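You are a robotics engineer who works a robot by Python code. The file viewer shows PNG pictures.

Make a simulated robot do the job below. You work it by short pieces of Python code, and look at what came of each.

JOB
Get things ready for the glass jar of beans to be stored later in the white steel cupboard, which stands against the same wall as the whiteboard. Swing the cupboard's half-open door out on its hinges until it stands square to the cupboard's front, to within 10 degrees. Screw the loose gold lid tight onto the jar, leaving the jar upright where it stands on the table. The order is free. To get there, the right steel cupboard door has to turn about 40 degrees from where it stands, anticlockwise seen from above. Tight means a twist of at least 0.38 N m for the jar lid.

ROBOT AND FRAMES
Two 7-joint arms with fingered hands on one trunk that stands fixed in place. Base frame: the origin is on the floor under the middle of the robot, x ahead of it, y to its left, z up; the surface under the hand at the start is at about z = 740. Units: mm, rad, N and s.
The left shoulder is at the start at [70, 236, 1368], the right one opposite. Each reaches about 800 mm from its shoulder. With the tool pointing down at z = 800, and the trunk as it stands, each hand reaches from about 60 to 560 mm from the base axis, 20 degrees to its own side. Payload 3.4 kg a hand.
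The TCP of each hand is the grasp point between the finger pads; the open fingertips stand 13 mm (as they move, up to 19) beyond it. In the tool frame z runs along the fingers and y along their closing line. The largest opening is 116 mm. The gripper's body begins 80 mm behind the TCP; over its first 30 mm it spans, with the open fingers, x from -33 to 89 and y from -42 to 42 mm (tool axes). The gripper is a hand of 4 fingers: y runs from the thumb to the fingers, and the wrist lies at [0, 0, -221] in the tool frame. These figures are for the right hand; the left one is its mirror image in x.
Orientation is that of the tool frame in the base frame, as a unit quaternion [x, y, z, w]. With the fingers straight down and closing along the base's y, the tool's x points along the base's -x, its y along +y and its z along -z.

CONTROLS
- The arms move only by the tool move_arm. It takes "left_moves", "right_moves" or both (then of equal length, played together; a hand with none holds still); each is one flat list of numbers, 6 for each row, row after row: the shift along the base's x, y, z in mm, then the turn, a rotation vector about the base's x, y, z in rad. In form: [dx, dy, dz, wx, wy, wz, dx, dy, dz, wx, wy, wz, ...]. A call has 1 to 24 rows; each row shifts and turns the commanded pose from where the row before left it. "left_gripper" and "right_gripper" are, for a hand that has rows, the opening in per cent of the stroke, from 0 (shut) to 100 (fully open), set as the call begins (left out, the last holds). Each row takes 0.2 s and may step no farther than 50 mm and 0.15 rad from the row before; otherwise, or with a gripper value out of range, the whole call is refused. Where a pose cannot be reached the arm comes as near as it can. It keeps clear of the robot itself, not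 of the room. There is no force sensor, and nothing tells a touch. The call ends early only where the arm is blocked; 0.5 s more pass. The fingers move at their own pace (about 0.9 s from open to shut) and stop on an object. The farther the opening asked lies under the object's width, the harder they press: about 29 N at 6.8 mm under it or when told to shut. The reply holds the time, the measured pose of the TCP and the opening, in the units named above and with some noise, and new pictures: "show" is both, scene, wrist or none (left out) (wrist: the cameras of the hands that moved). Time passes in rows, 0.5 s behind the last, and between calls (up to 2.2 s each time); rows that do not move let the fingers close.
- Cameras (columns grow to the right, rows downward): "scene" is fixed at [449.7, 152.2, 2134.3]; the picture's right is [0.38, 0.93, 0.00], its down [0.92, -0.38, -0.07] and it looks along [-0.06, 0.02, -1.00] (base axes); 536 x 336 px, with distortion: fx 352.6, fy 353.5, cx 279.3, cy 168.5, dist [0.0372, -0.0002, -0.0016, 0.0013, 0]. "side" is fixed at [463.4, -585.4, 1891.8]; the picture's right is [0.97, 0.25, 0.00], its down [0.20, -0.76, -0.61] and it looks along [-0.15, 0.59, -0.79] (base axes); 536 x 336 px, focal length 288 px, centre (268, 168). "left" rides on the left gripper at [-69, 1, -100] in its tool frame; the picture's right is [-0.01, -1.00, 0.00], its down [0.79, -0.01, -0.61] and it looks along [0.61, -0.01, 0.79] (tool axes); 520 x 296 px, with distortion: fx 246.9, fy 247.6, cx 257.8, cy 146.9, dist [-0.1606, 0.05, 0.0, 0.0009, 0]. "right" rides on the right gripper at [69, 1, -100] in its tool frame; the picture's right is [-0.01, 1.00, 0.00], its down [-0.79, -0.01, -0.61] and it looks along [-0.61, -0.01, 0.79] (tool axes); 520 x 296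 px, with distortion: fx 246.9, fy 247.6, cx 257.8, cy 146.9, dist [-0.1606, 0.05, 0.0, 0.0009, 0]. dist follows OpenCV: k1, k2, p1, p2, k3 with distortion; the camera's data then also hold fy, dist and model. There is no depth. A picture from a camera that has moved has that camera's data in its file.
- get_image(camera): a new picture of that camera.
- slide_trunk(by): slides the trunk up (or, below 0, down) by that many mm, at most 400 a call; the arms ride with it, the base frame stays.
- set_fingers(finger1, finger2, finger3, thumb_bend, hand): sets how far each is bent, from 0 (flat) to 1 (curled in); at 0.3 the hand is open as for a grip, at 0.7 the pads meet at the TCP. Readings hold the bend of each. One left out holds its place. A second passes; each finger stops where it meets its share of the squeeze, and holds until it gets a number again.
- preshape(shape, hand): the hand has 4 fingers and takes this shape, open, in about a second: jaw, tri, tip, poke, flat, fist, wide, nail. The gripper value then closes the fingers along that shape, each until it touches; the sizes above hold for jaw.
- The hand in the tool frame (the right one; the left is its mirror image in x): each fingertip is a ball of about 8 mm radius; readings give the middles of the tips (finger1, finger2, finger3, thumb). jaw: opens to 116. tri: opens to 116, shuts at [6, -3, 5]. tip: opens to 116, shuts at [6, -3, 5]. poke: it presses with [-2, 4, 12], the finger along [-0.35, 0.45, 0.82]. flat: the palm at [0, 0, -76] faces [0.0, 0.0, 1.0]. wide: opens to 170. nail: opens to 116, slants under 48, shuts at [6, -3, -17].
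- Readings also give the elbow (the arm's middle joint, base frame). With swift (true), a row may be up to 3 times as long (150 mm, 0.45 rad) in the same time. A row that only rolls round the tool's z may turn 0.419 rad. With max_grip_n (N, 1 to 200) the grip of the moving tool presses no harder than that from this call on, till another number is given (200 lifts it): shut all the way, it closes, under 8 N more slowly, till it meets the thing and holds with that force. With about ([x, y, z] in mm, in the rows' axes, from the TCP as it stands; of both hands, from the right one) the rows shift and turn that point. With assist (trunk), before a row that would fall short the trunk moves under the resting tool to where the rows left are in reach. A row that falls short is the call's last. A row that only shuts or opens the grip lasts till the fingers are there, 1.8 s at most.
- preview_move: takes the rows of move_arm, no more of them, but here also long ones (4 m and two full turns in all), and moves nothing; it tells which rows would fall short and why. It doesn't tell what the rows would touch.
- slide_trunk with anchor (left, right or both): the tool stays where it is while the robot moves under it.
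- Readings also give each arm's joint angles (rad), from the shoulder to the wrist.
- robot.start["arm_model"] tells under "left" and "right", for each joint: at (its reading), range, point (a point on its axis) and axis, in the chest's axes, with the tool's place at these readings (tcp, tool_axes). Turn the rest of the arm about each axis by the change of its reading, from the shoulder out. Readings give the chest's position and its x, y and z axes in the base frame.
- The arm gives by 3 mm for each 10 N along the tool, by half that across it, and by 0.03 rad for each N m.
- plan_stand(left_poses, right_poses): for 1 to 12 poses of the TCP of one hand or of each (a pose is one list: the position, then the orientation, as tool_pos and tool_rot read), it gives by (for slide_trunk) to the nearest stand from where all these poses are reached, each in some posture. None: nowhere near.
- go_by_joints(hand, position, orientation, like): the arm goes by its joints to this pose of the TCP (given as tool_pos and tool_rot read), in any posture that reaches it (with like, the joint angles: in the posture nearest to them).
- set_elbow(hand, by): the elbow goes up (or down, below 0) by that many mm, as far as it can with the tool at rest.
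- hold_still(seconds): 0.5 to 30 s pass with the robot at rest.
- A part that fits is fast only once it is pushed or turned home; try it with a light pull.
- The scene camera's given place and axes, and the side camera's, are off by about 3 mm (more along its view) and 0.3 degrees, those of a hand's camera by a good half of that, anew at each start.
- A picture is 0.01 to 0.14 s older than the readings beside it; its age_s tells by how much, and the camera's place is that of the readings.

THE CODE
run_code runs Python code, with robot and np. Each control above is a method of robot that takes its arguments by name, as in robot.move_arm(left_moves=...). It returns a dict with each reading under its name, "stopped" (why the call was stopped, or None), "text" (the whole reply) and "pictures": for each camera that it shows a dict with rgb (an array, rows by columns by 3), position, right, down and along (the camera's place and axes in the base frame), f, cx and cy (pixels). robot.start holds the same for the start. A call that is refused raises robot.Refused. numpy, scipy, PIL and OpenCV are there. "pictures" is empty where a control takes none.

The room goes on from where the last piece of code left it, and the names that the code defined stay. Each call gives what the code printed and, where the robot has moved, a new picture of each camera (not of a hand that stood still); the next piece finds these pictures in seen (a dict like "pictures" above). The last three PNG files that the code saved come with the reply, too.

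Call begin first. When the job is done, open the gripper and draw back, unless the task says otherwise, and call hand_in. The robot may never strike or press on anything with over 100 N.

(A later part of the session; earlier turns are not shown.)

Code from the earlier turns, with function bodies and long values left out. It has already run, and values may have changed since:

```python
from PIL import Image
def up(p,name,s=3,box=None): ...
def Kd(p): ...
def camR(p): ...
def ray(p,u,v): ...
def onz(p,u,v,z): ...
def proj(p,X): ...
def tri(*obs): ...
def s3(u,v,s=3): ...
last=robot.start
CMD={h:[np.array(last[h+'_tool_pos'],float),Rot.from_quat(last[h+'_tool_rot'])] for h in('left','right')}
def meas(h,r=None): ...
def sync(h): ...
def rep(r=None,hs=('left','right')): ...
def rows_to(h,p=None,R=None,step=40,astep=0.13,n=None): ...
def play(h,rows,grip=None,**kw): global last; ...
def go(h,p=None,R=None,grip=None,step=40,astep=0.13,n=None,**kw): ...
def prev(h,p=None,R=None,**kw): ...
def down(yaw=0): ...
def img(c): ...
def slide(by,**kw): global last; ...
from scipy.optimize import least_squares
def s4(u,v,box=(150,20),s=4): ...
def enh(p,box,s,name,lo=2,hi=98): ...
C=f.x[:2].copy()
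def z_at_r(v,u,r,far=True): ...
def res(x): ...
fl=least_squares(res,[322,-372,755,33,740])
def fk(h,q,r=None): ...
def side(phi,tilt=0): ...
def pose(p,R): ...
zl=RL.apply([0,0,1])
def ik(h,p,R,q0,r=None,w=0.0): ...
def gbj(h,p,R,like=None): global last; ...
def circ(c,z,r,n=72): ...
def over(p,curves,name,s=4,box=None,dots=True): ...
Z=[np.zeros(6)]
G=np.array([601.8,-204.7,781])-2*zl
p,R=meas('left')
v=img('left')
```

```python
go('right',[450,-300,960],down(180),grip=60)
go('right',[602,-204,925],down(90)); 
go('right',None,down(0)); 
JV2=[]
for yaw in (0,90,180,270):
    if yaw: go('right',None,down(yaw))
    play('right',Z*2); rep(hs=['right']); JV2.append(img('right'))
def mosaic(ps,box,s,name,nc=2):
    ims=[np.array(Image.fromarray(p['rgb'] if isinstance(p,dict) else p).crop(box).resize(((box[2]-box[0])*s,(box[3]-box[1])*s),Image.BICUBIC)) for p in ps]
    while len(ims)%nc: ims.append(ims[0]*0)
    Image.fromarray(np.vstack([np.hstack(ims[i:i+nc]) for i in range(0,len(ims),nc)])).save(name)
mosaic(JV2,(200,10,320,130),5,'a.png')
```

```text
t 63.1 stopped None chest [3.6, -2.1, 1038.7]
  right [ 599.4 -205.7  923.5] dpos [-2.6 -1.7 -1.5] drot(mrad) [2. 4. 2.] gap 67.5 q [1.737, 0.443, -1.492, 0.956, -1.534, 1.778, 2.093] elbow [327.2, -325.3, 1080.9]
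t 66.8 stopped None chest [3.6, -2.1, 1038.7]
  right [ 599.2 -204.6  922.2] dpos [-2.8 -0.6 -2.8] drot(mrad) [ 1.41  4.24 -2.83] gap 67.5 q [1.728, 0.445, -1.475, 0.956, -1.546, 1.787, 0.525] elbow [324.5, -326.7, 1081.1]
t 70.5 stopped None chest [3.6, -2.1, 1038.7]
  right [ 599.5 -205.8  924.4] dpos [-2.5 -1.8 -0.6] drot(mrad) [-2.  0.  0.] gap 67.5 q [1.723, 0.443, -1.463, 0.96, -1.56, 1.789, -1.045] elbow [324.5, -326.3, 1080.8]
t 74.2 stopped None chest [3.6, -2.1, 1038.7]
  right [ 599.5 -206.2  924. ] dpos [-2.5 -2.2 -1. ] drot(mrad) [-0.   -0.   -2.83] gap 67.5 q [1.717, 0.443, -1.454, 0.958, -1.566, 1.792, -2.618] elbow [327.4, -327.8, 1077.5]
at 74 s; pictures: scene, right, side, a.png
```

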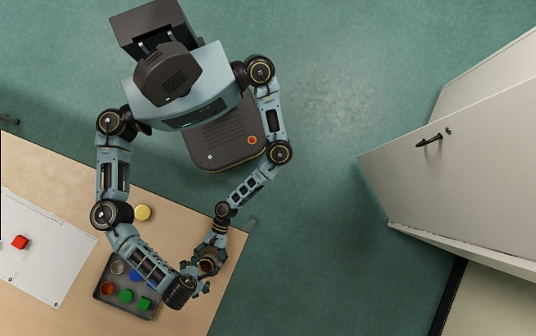

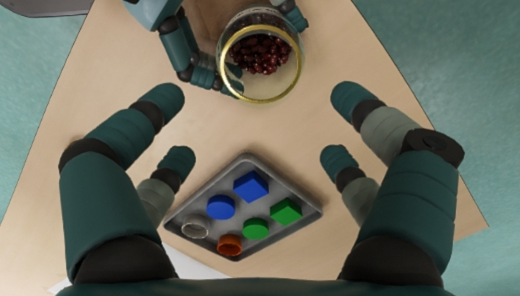

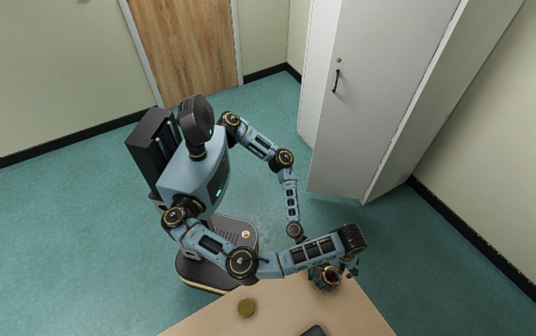

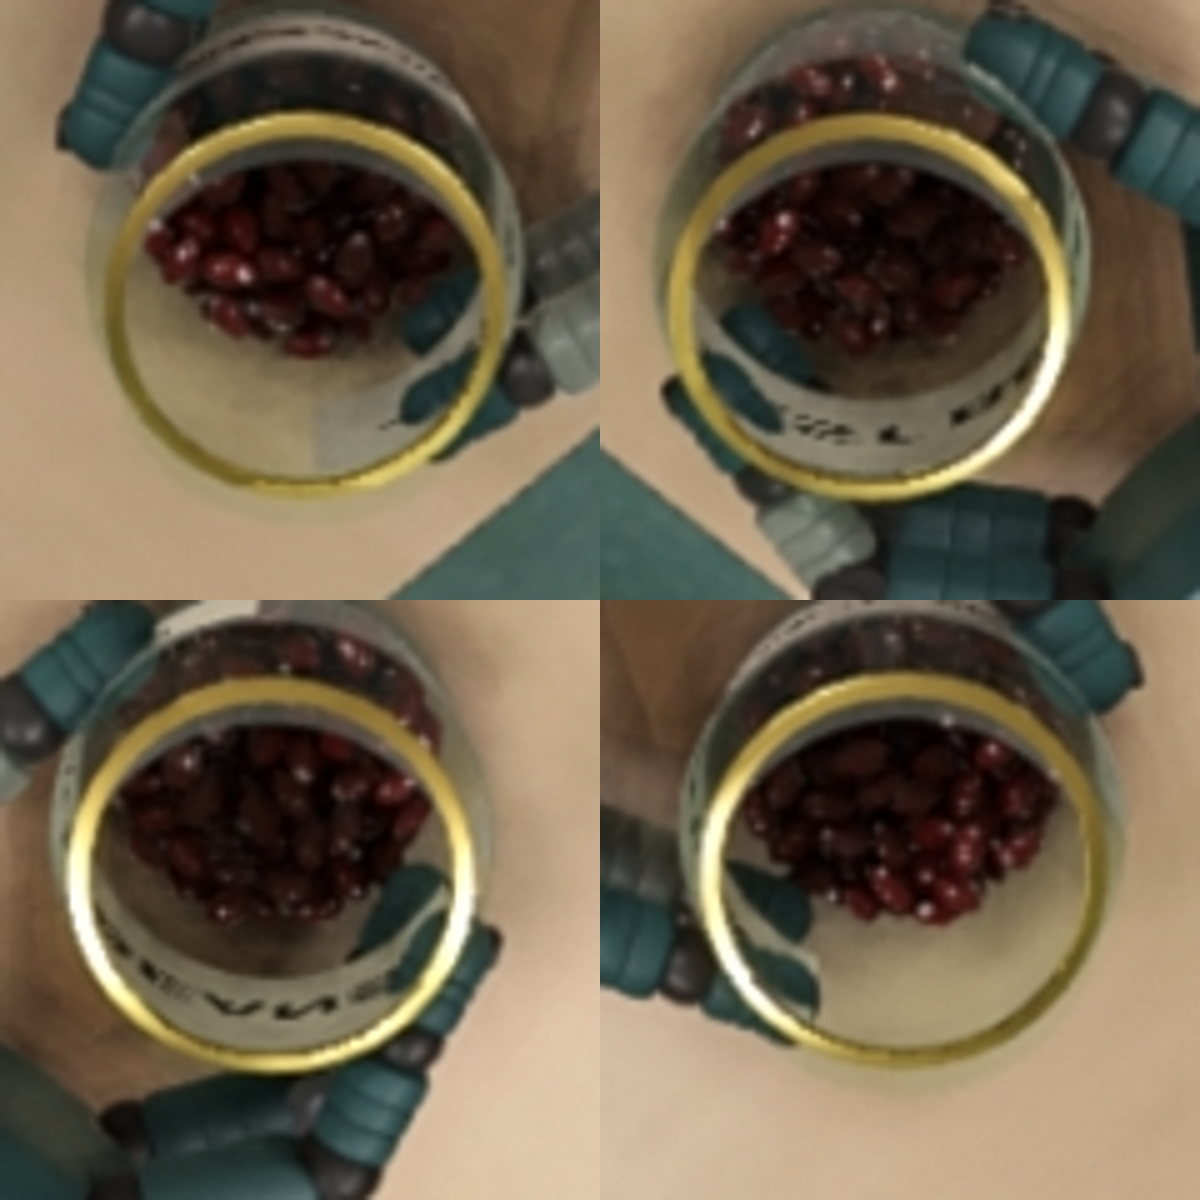

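```python
pts=[[(305,124),(115,305),(497,305),(305,489)],[(868-600,127),(680-600,308),(1060-600,310),(870-600,491)],
     [(272,690-600),(79,885-600),(464,885-600),(272,1062-600)],[(903-600,684-600),(711-600,875-600),(1097-600,875-600),(903-600,1056-600)]]
def fitc(v,uvs,z):
    X=np.array([onz(v,*u,z) for u in uvs])
    s=least_squares(lambda x:np.hypot(*(X[:,:2]-x[:2]).T)-x[2],np.r_[X[:,:2].mean(0),30]); return s.x
cs=[]
for v,p in zip(JV2,pts):
    c=fitc(v,[s4(*u,(200,10),5) for u in p],831); cs.append(c); print(c,v['position'])
print(np.mean(cs,0), 'axis',np.mean([v['position'] for v in JV2],0))
```

```text
[ 604.12 -203.93   31.01] [ 532.2 -206.  1024.4]
[ 603.74 -201.55   30.99] [ 600.2 -275.1 1024.1]
[ 602.49 -203.61   30.96] [ 670.1 -207.3 1024.6]
[ 603.88 -204.85   30.86] [ 602.4 -138.3 1024.6]
[ 603.56 -203.49   30.95] axis [ 601.23 -206.68 1024.42]
at 74 s; pictures: none, as the robot has not moved
```

```python
JC=np.array([604.7,-201.2])   # commanded xy for the jar's axis
go('right',[560,-250,950],down(285),grip=72)
go('right',[326,-368,900]); go('right',[326,-368,800]); play('right',Z*2); rep()
v=img('right')
over(v,[circ(fl.x[:2],756.4,31.7),circ(fl.x[:2],741,31.7)],'a.png',3)
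```

```text
t 79.1 stopped None chest [1.3, -2.3, 1034.9]
  left [ 600.3 -202.5  780.9] dpos [-0.03  0.87 -0.38] drot(mrad) [ 3.9  -0.13 -0.81] gap 64.8 q [1.098, 0.002, -1.677, 1.141, 2.51, 0.499, 0.333] elbow [311.5, 203.6, 908.1]
  right [ 322.2 -370.7  798.7] dpos [-3.8 -2.7 -1.3] drot(mrad) [ 0.85  4.39 -2.39] gap 81.9 q [1.422, 1.744, -1.48, 2.323, -1.592, 1.515, -2.82] elbow [50.9, -508.8, 1041.3]
at 79 s; pictures: scene, right, side, a.png
```

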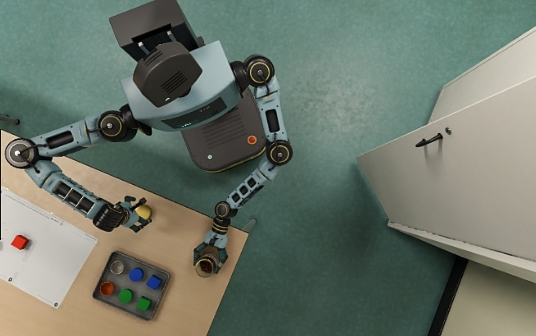

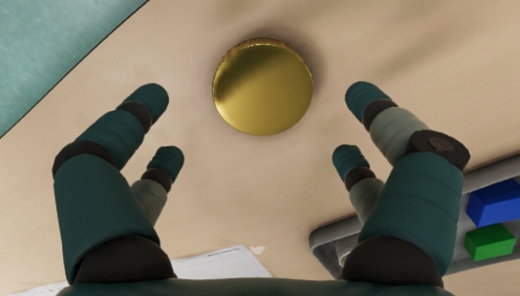

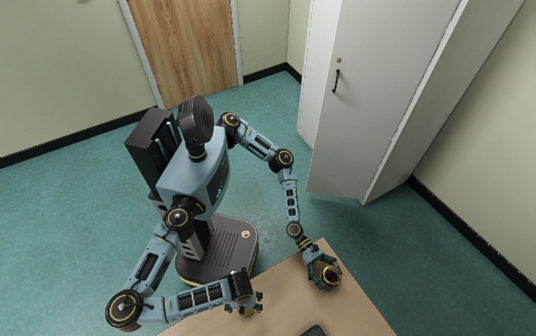

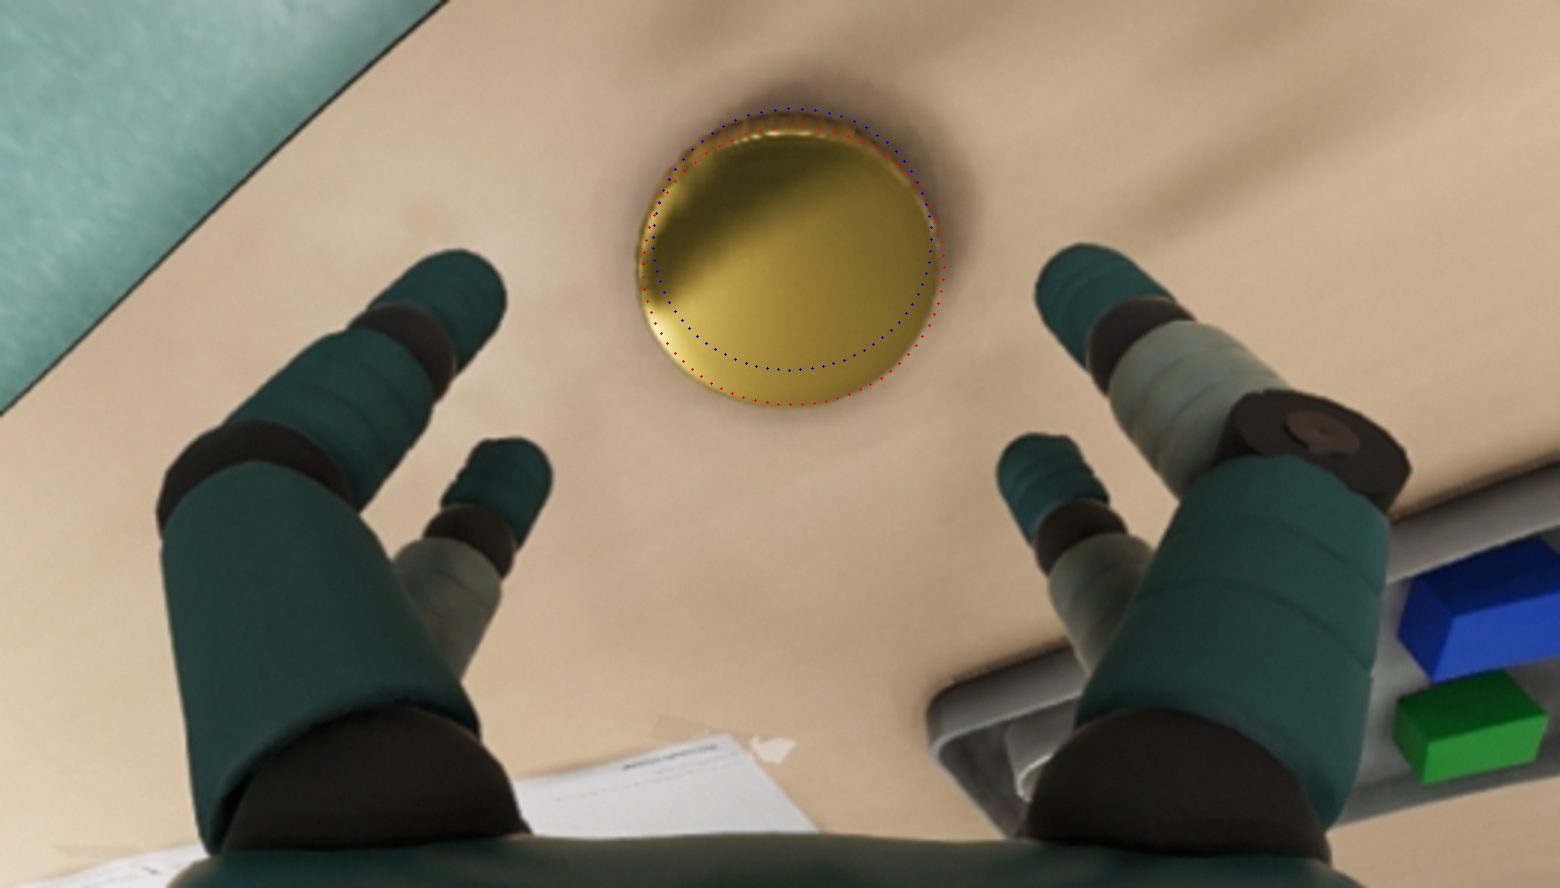

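```python
go('right',[328.7,-365.9,770],step=15); rep(hs=['right'])
go('right',[328.7,-365.9,756.5],step=5); play('right',Z*2); rep(hs=['right']); print(last['right_fingertips'])
v=img('right')
over(v,[circ(fl.x[:2],756.4,31.7),circ(fl.x[:2],741,31.7)],'a.png',3)
```

```text
t 80.3 stopped None chest [1.3, -2.2, 1034.9]
  right [ 325.4 -368.1  769.7] dpos [-3.3 -2.2 -0.3] drot(mrad) [ 0.85  4.39 -2.39] gap 81.9 q [1.363, 1.71, -1.527, 2.3, -1.66, 1.433, -2.803] elbow [60.1, -511.1, 1035.4]
t 81.9 stopped None chest [1.3, -2.2, 1034.9]
  right [ 326.7 -368.3  755.8] dpos [-2.  -2.4 -0.7] drot(mrad) [ 0.85  4.39 -2.39] gap 81.9 q [1.333, 1.702, -1.552, 2.29, -1.693, 1.391, -2.801] elbow [64.7, -511.2, 1035.4]
[[18.6, 49.5, 4.2], [-19.6, 49.5, 4.6], [-19.6, -49.4, 3.8], [18.8, -49.4, 4.0]]
at 82 s; pictures: scene, right, side, a.png
```

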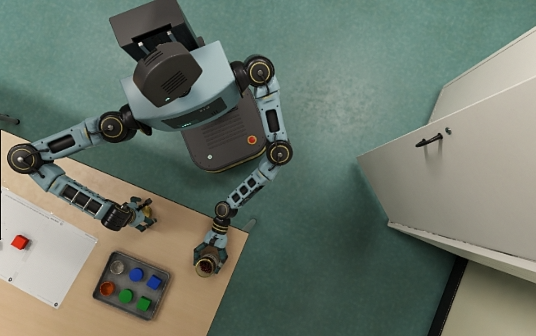

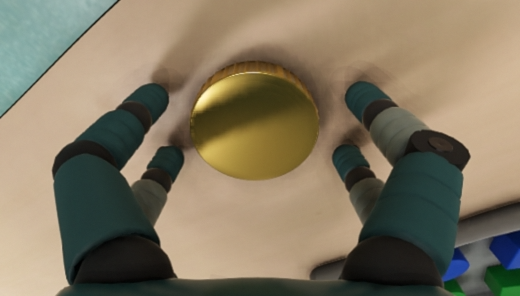

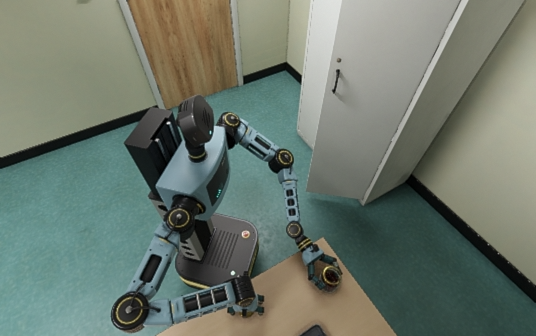

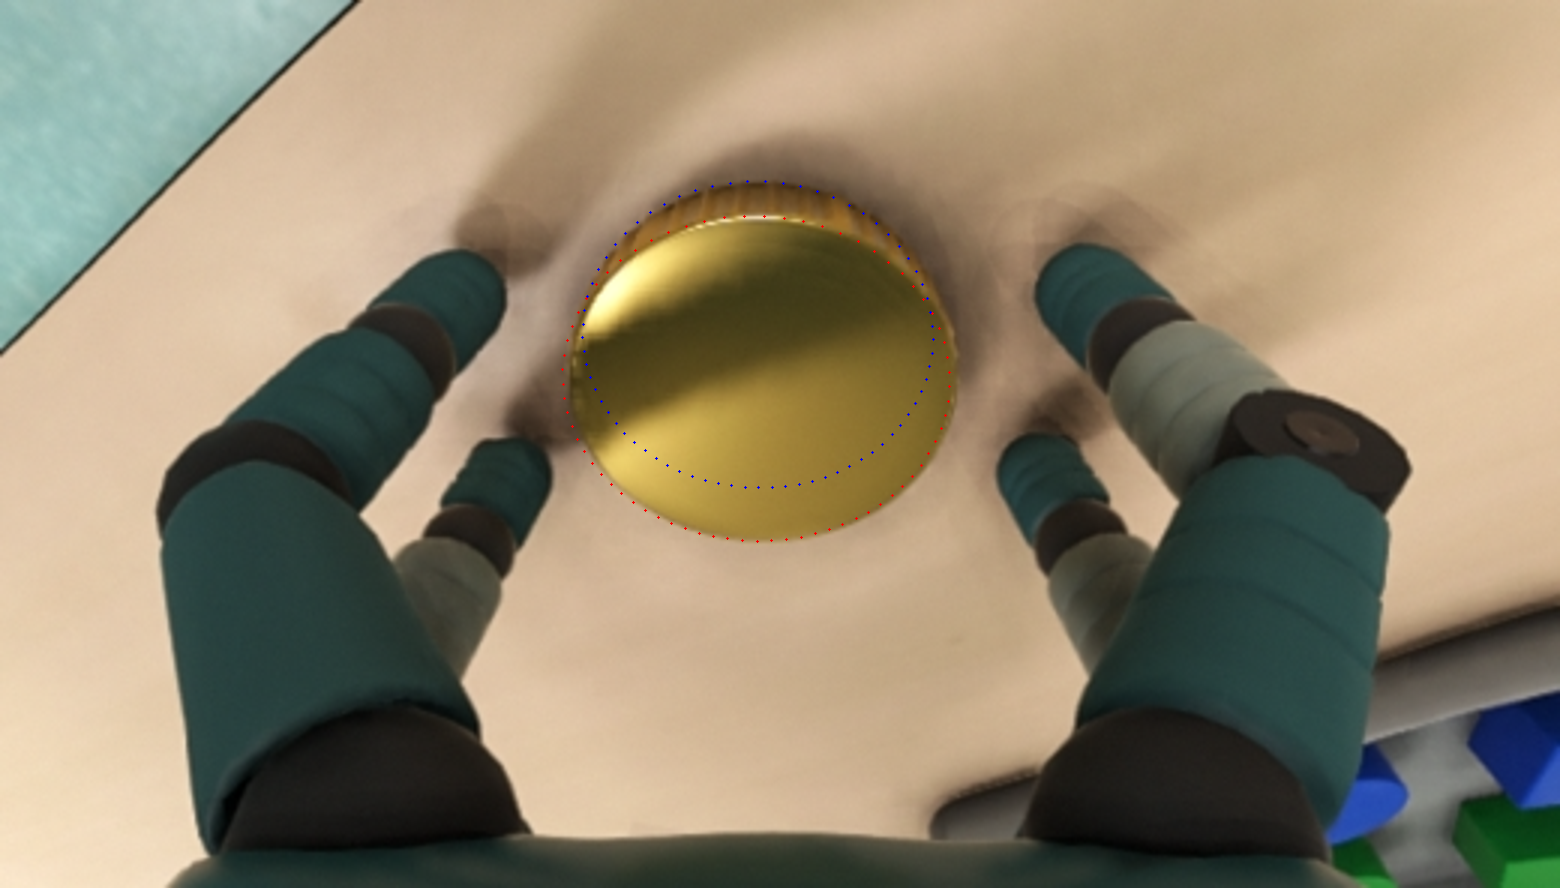

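```python
go('right',[327.4,-366.3,755.5],step=5)
play('right',Z*2,grip=56); print(last['right_finger_gap'])
play('right',Z*5,grip=0,max_grip_n=6); print(last['right_finger_gap'],last['right_fingertips']); a=img('right')
play('right',Z*3,grip=0,max_grip_n=20); print(last['right_finger_gap'],last['right_fingertips']); rep(hs=['right']); b=img('right')
ZG=last['right_tool_pos'][2]
go('right',CMD['right'][0]+[0,0,32],step=8); print(last['right_finger_gap'],last['right_fingertips']); c=img('right')
mosaic([a,b,c],(150,40,370,200),3,'a.png')
```

```text
66.0
48.8 [[19.7, 32.0, 4.8], [-18.9, 33.2, 4.1], [-19.7, -31.9, 4.9], [19.3, -32.2, 3.9]]
47.2 [[18.7, 31.7, 4.6], [-18.8, 32.6, 4.3], [-19.5, -29.8, 3.5], [18.7, -30.8, 3.8]]
t 86.4 stopped None chest [1.3, -2.2, 1034.9]
  right [ 326.2 -369.8  754.9] dpos [-1.2 -3.5 -0.6] drot(mrad) [ 0.85  4.39 -2.39] gap 47.2 q [1.33, 1.705, -1.553, 2.29, -1.696, 1.386, -2.805] elbow [61.5, -511.0, 1037.7]
47.0 [[18.7, 31.7, 4.6], [-18.8, 32.6, 4.3], [-19.5, -29.8, 3.5], [18.7, -30.8, 3.8]]
at 88 s; pictures: scene, right, side, a.png
```

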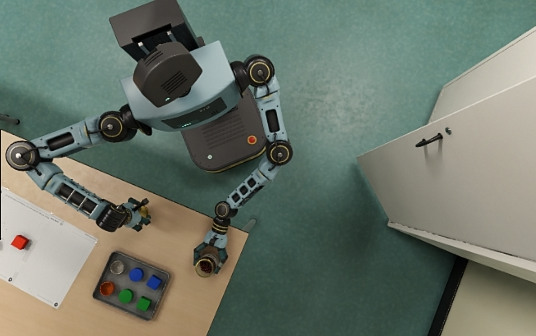

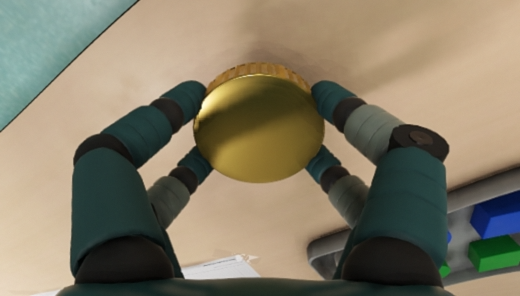

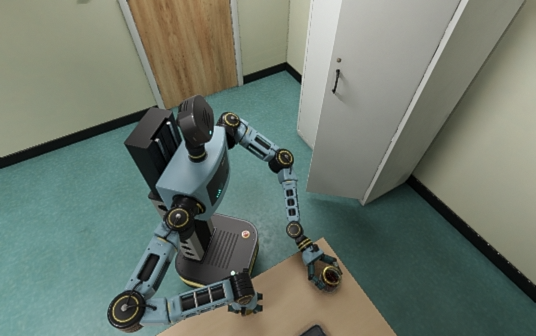

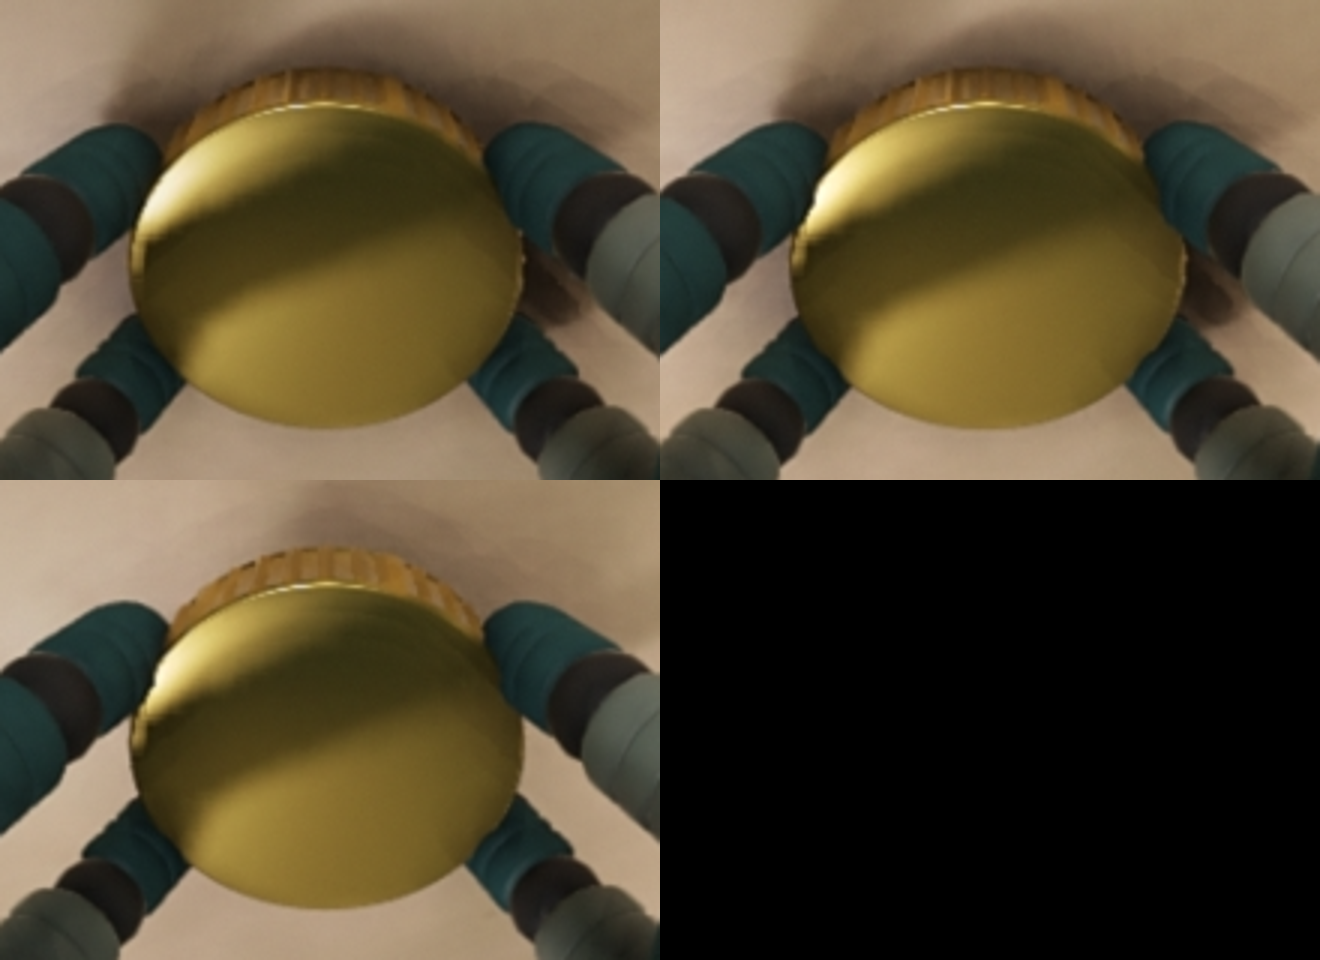

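```python
R_lid=c
go('right',[327,-366,930],step=30); go('right',[*JC,930],step=30); go('right',[*JC,875],step=15); play('right',Z*2); rep()
a=img('right'); b=img('left'); up(a,'a.png',5,(170,20,350,200)); up(b,'b.png',3)
```

```text
t 95.0 stopped None chest [4.5, -1.5, 1037.9]
  left [ 600.2 -202.5  780.9] dpos [-0.13  0.87 -0.38] drot(mrad) [ 1.67 -2.29  0.53] gap 64.8 q [1.091, -0.002, -1.676, 1.134, 2.498, 0.499, 0.339] elbow [310.3, 208.8, 908.0]
  right [ 602.8 -202.   874.5] dpos [-1.9 -0.8 -0.5] drot(mrad) [-0.37  2.8  -2.39] gap 46.8 q [1.611, 0.457, -1.422, 0.998, -1.632, 1.73, -2.862] elbow [327.3, -330.8, 1054.3]
at 95 s; pictures: scene, right, side, a.png, b.png
```

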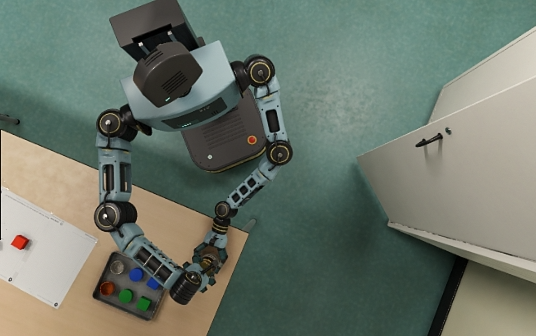

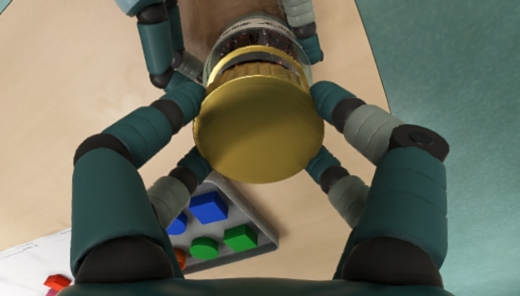

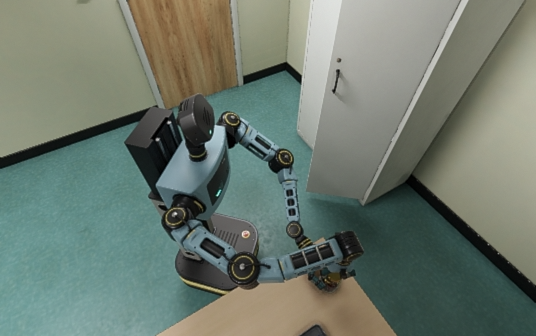

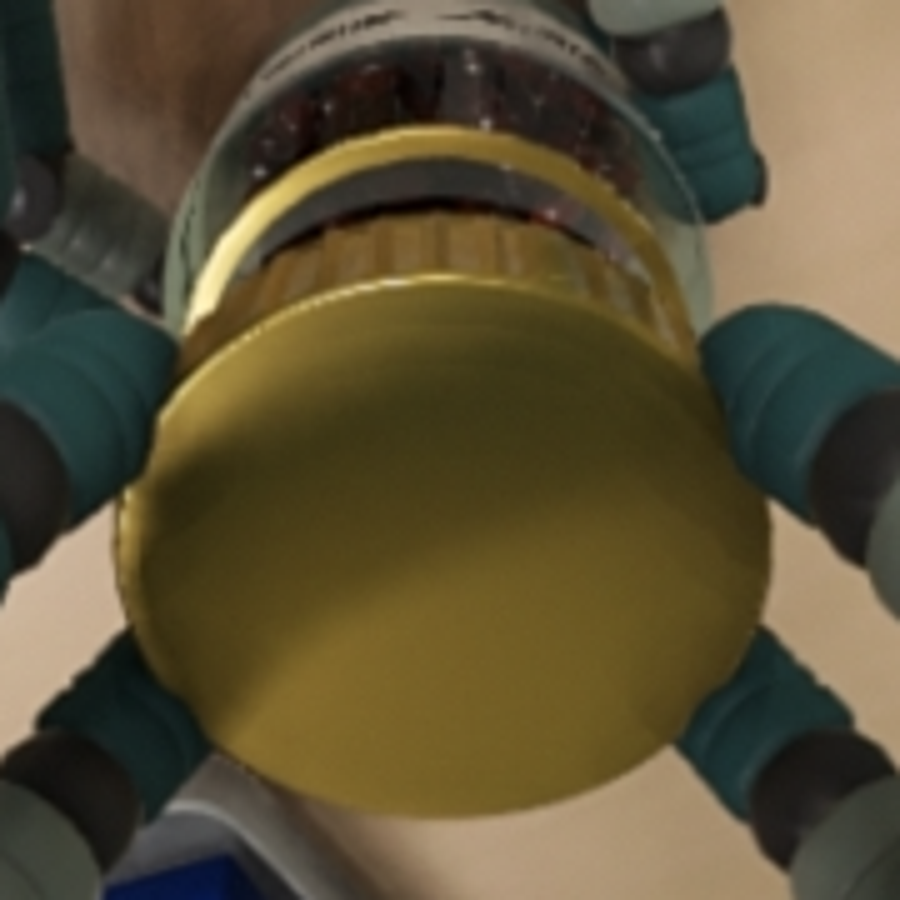

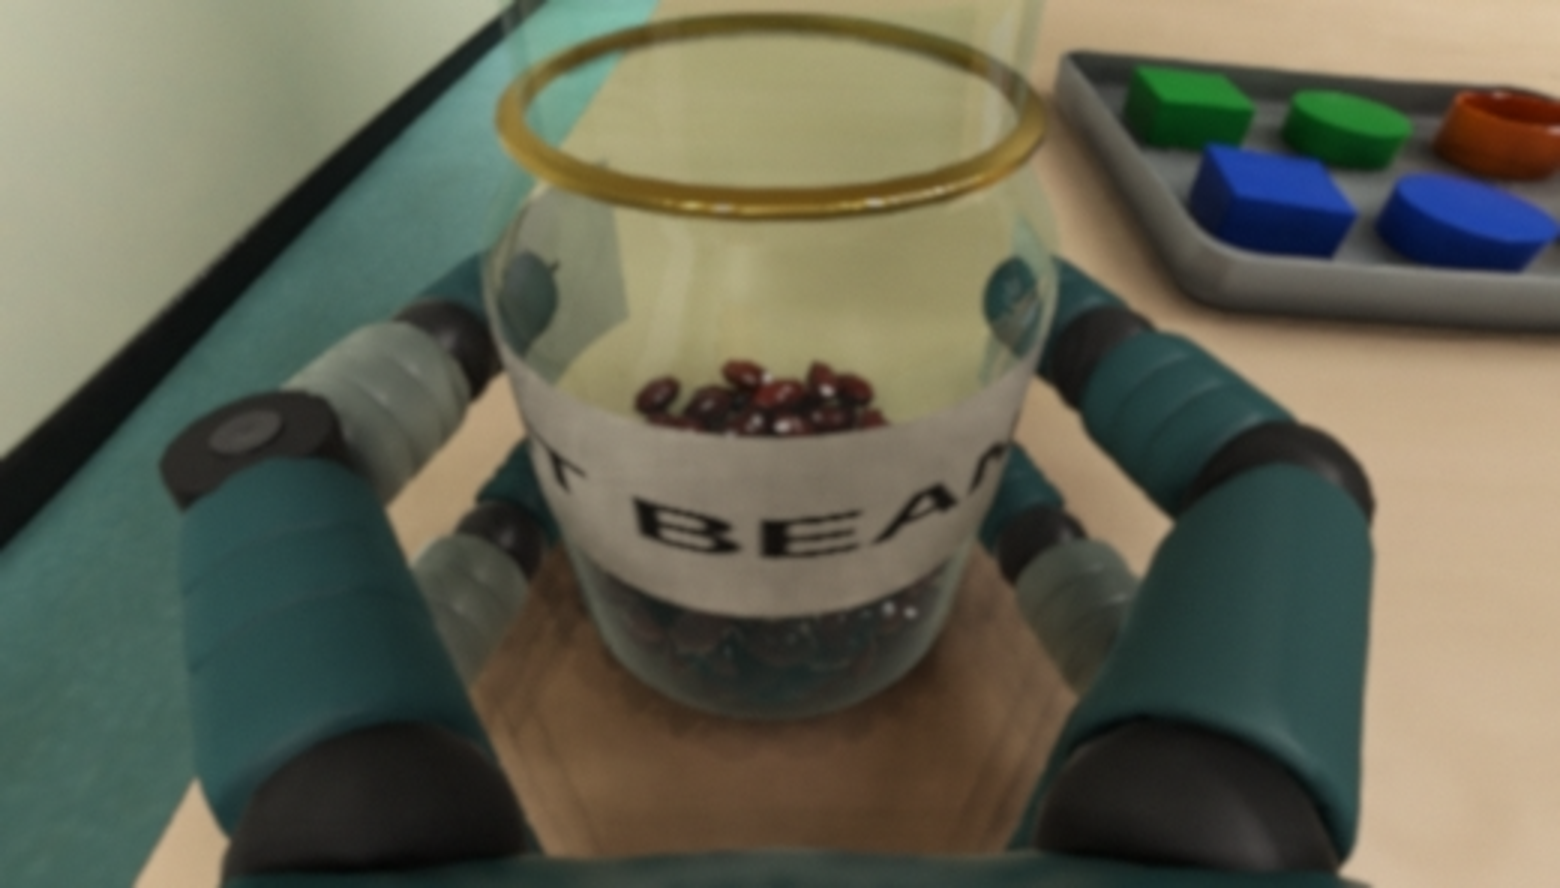

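```python
B=(170,20)
cl=fitc(a,[s4(*u,B,5) for u in [(443,276),(115,535),(772,535),(443,818)]],875.5); print('lid',cl)
X=np.array([onz(a,*s4(*u,B,5),831) for u in [(440,142),(320,168),(560,168),(232,252),(650,252),(203,305)]])
s=least_squares(lambda x:np.hypot(*(X[:,:2]-x).T)-30.95,cl[:2]); print('ring',s.x,s.fun)
over(a,[circ(cl,875.5,31.7),circ(cl,831,30.95),circ(cl,860,31.7)],'a.png',5,(170,20,350,200))
```

```text
lid [ 603.64 -204.59   32.31]
ring [ 602.89 -204.07] [-0.23  0.09  0.17 -0.27  0.06  0.33]
at 95 s; pictures: a.png
```

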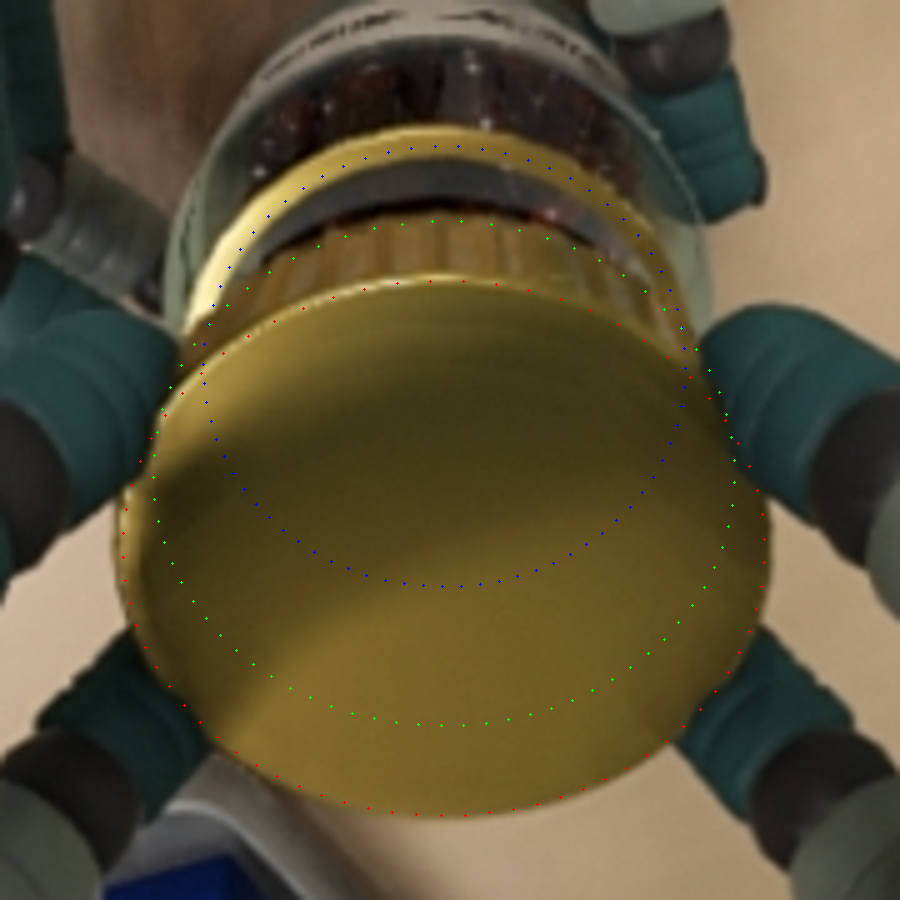

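```python
JC=np.array([604.3,-201.0])
def st(h='right'):
    p,R=meas(h); print('cmd z %.1f'%CMD[h][0][2],'d',p-CMD[h][0],'drot',1000*(R*CMD[h][1].inv()).as_rotvec(),'gap',last[h+'_finger_gap'],'tipz',[t[2] for t in last[h+'_fingertips']],'q7',last[h+'_joint angles'][6],'| L',meas('left')[0])
ims=[];imsr=[]
for z in (866,863,860,857,854,852):
    go('right',[*JC,z],step=4); st(); ims.append(img('left')); imsr.append(img('right'))
    if last['right_tool_pos'][2]-z>2.0: break
mosaic(ims,(140,0,380,100),3,'a.png'); mosaic(imsr,(170,30,350,200),3,'b.png',3)
```

```text
cmd z 866.0 d [-1.4 -1.8 -3. ] drot [-0.37  2.8  -2.39] gap 46.8 tipz [3.4, 3.9, 3.6, 3.8] q7 -2.854 | L [ 600.2 -202.5  780.9]
cmd z 863.0 d [-1.6 -1.7 -1.7] drot [-0.37  2.8  -2.39] gap 46.8 tipz [3.4, 3.9, 3.6, 3.8] q7 -2.855 | L [ 600.2 -202.5  780.9]
cmd z 860.0 d [-1.8 -1.9 -1.6] drot [-0.37  2.8  -2.39] gap 46.8 tipz [3.4, 3.9, 3.6, 3.8] q7 -2.854 | L [ 600.2 -202.5  780.9]
cmd z 857.0 d [-1.9 -2.1 -1.1] drot [-0.37  2.8  -2.39] gap 46.8 tipz [3.4, 3.9, 3.6, 3.8] q7 -2.854 | L [ 600.2 -202.5  780.9]
cmd z 854.0 d [-3.2 -2.8 -1.3] drot [-0.37  2.8  -2.39] gap 46.8 tipz [3.4, 3.9, 3.6, 3.8] q7 -2.854 | L [ 600.  -202.7  781. ]
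cmd z 852.0 d [-2.9 -2.5  0.4] drot [-0.37  2.8  -2.39] gap 46.9 tipz [3.4, 3.9, 3.6, 3.8] q7 -2.855 | L [ 600.1 -202.6  780.9]
at 101 s; pictures: scene, right, side, a.png, b.png
```

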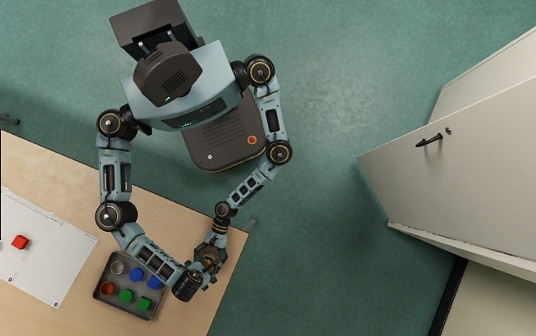

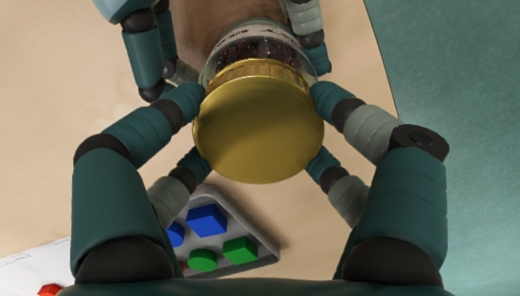

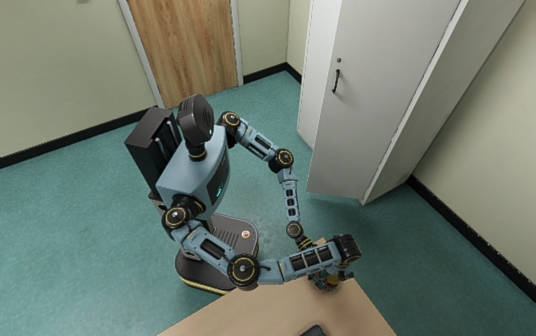

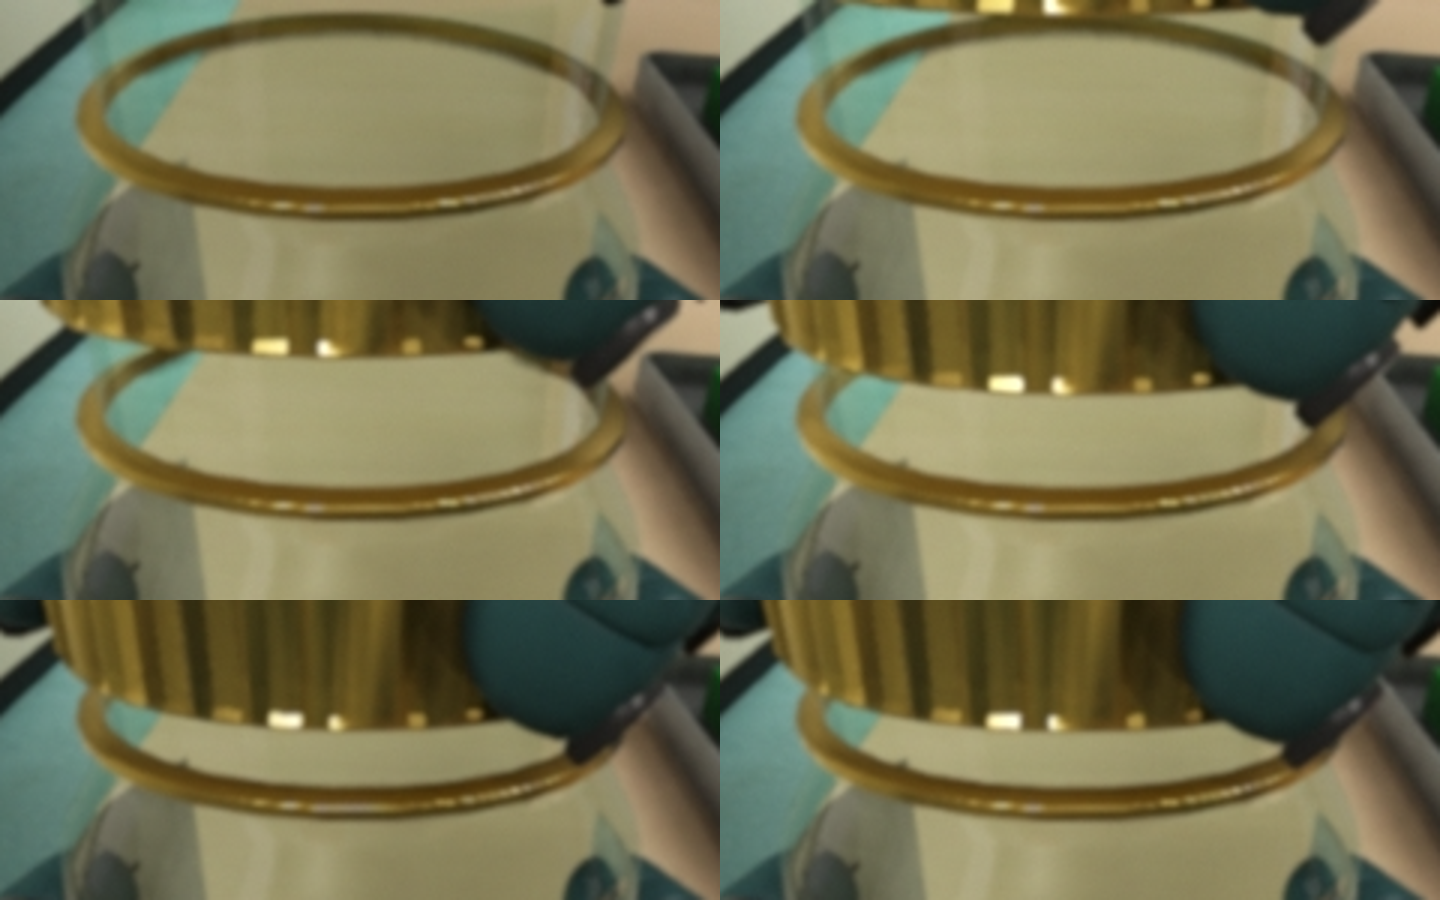

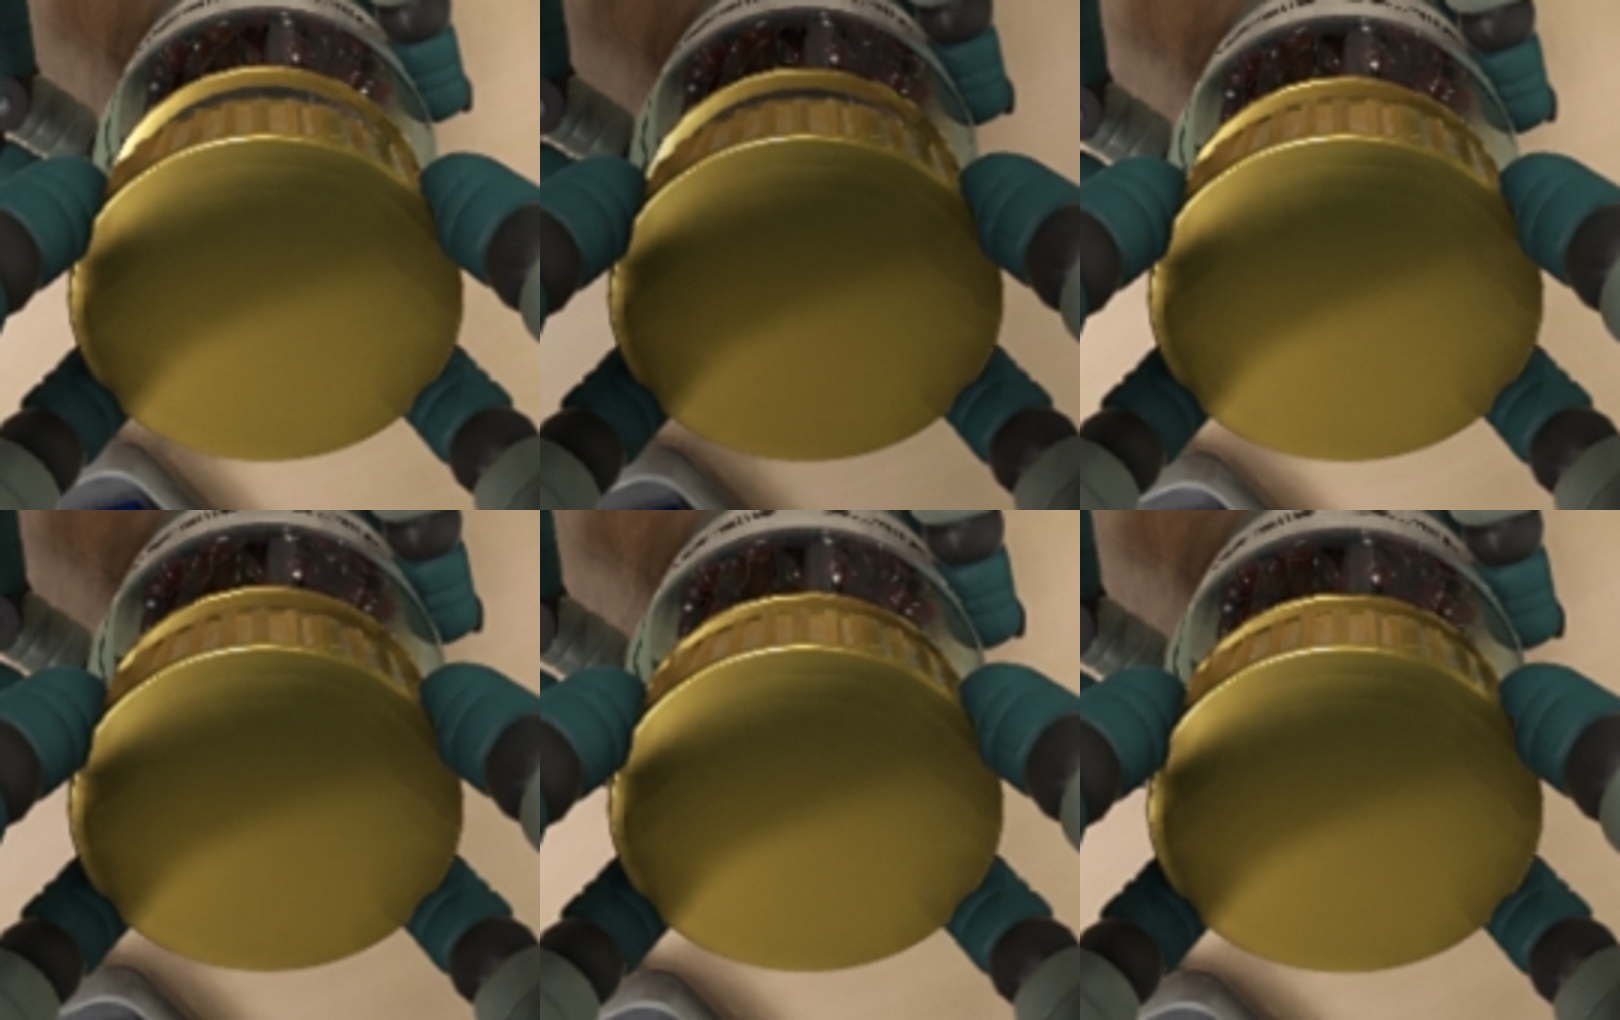

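```python
YAW=285.0; log=[]
def twist(deg,dz=0,rate=0.12,pics=True):
    global YAW
    n=max(1,int(np.ceil(abs(np.radians(deg))/rate)))
    ok=play('right',[np.array([0,0,dz/n,0,0,-np.radians(deg)/n])]*n+Z)
    YAW-=deg
    p,R=meas('right'); e=1000*(R*CMD['right'][1].inv()).as_rotvec(); pl,Rl=meas('left'); el=1000*(Rl*CMD['left'][1].inv()).as_rotvec()
    print('turned %.0f'%(285-YAW),'z %.1f'%p[2],'d',p-CMD['right'][0],'e',e,'gap',last['right_finger_gap'],'q7',last['right_joint angles'][6],'| L',pl,el,last['left_finger_gap'])
    if pics: log.append((285-YAW,img('left'),img('right')))
    return ok,e[2],el[2]
go('right',[*JC,851.5])
for i in range(6):
    ok,e,el=twist(20,-0.17)
    if not ok or e>10: break
mosaic([l[1] for l in log],(140,0,380,200),2,'a.png',3); mosaic([l[2] for l in log],(170,30,350,200),3,'b.png',3)
```

```text
turned 20 z 851.9 d [-3.3  -1.6   0.57] e [1.47 1.35 0.98] gap 46.8 q7 -2.505 | L [ 599.8 -202.5  781. ] [ 2.71 -2.69 -3.51] 65.1
turned 40 z 851.8 d [-3.2  -1.4   0.64] e [2.3  3.84 1.6 ] gap 47.2 q7 -2.157 | L [ 599.8 -202.3  780.9] [-0.21 -2.98 -1.23] 65.1
turned 60 z 851.4 d [-2.9  -1.4   0.41] e [7.39 3.06 4.95] gap 47.2 q7 -1.815 | L [ 599.8 -202.4  780.9] [ 1.01 -3.45 -2.64] 65.1
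turned 80 z 850.9 d [-2.5  -1.9   0.08] e [5.42 3.25 7.08] gap 47.2 q7 -1.466 | L [ 599.8 -202.4  780.9] [ 1.01 -3.45 -2.64] 65.1
turned 100 z 850.6 d [-2.3  -2.   -0.05] e [3.91 2.17 4.76] gap 47.2 q7 -1.119 | L [ 599.9 -202.4  781. ] [-0.28 -3.16 -0.22] 65.1
turned 120 z 849.5 d [-2.6  -1.5  -0.98] e [2.5  3.7  5.15] gap 46.7 q7 -0.77 | L [ 600.  -202.3  781. ] [ 0.26 -1.75 -0.69] 65.1
at 111 s; pictures: scene, right, side, a.png, b.png
```

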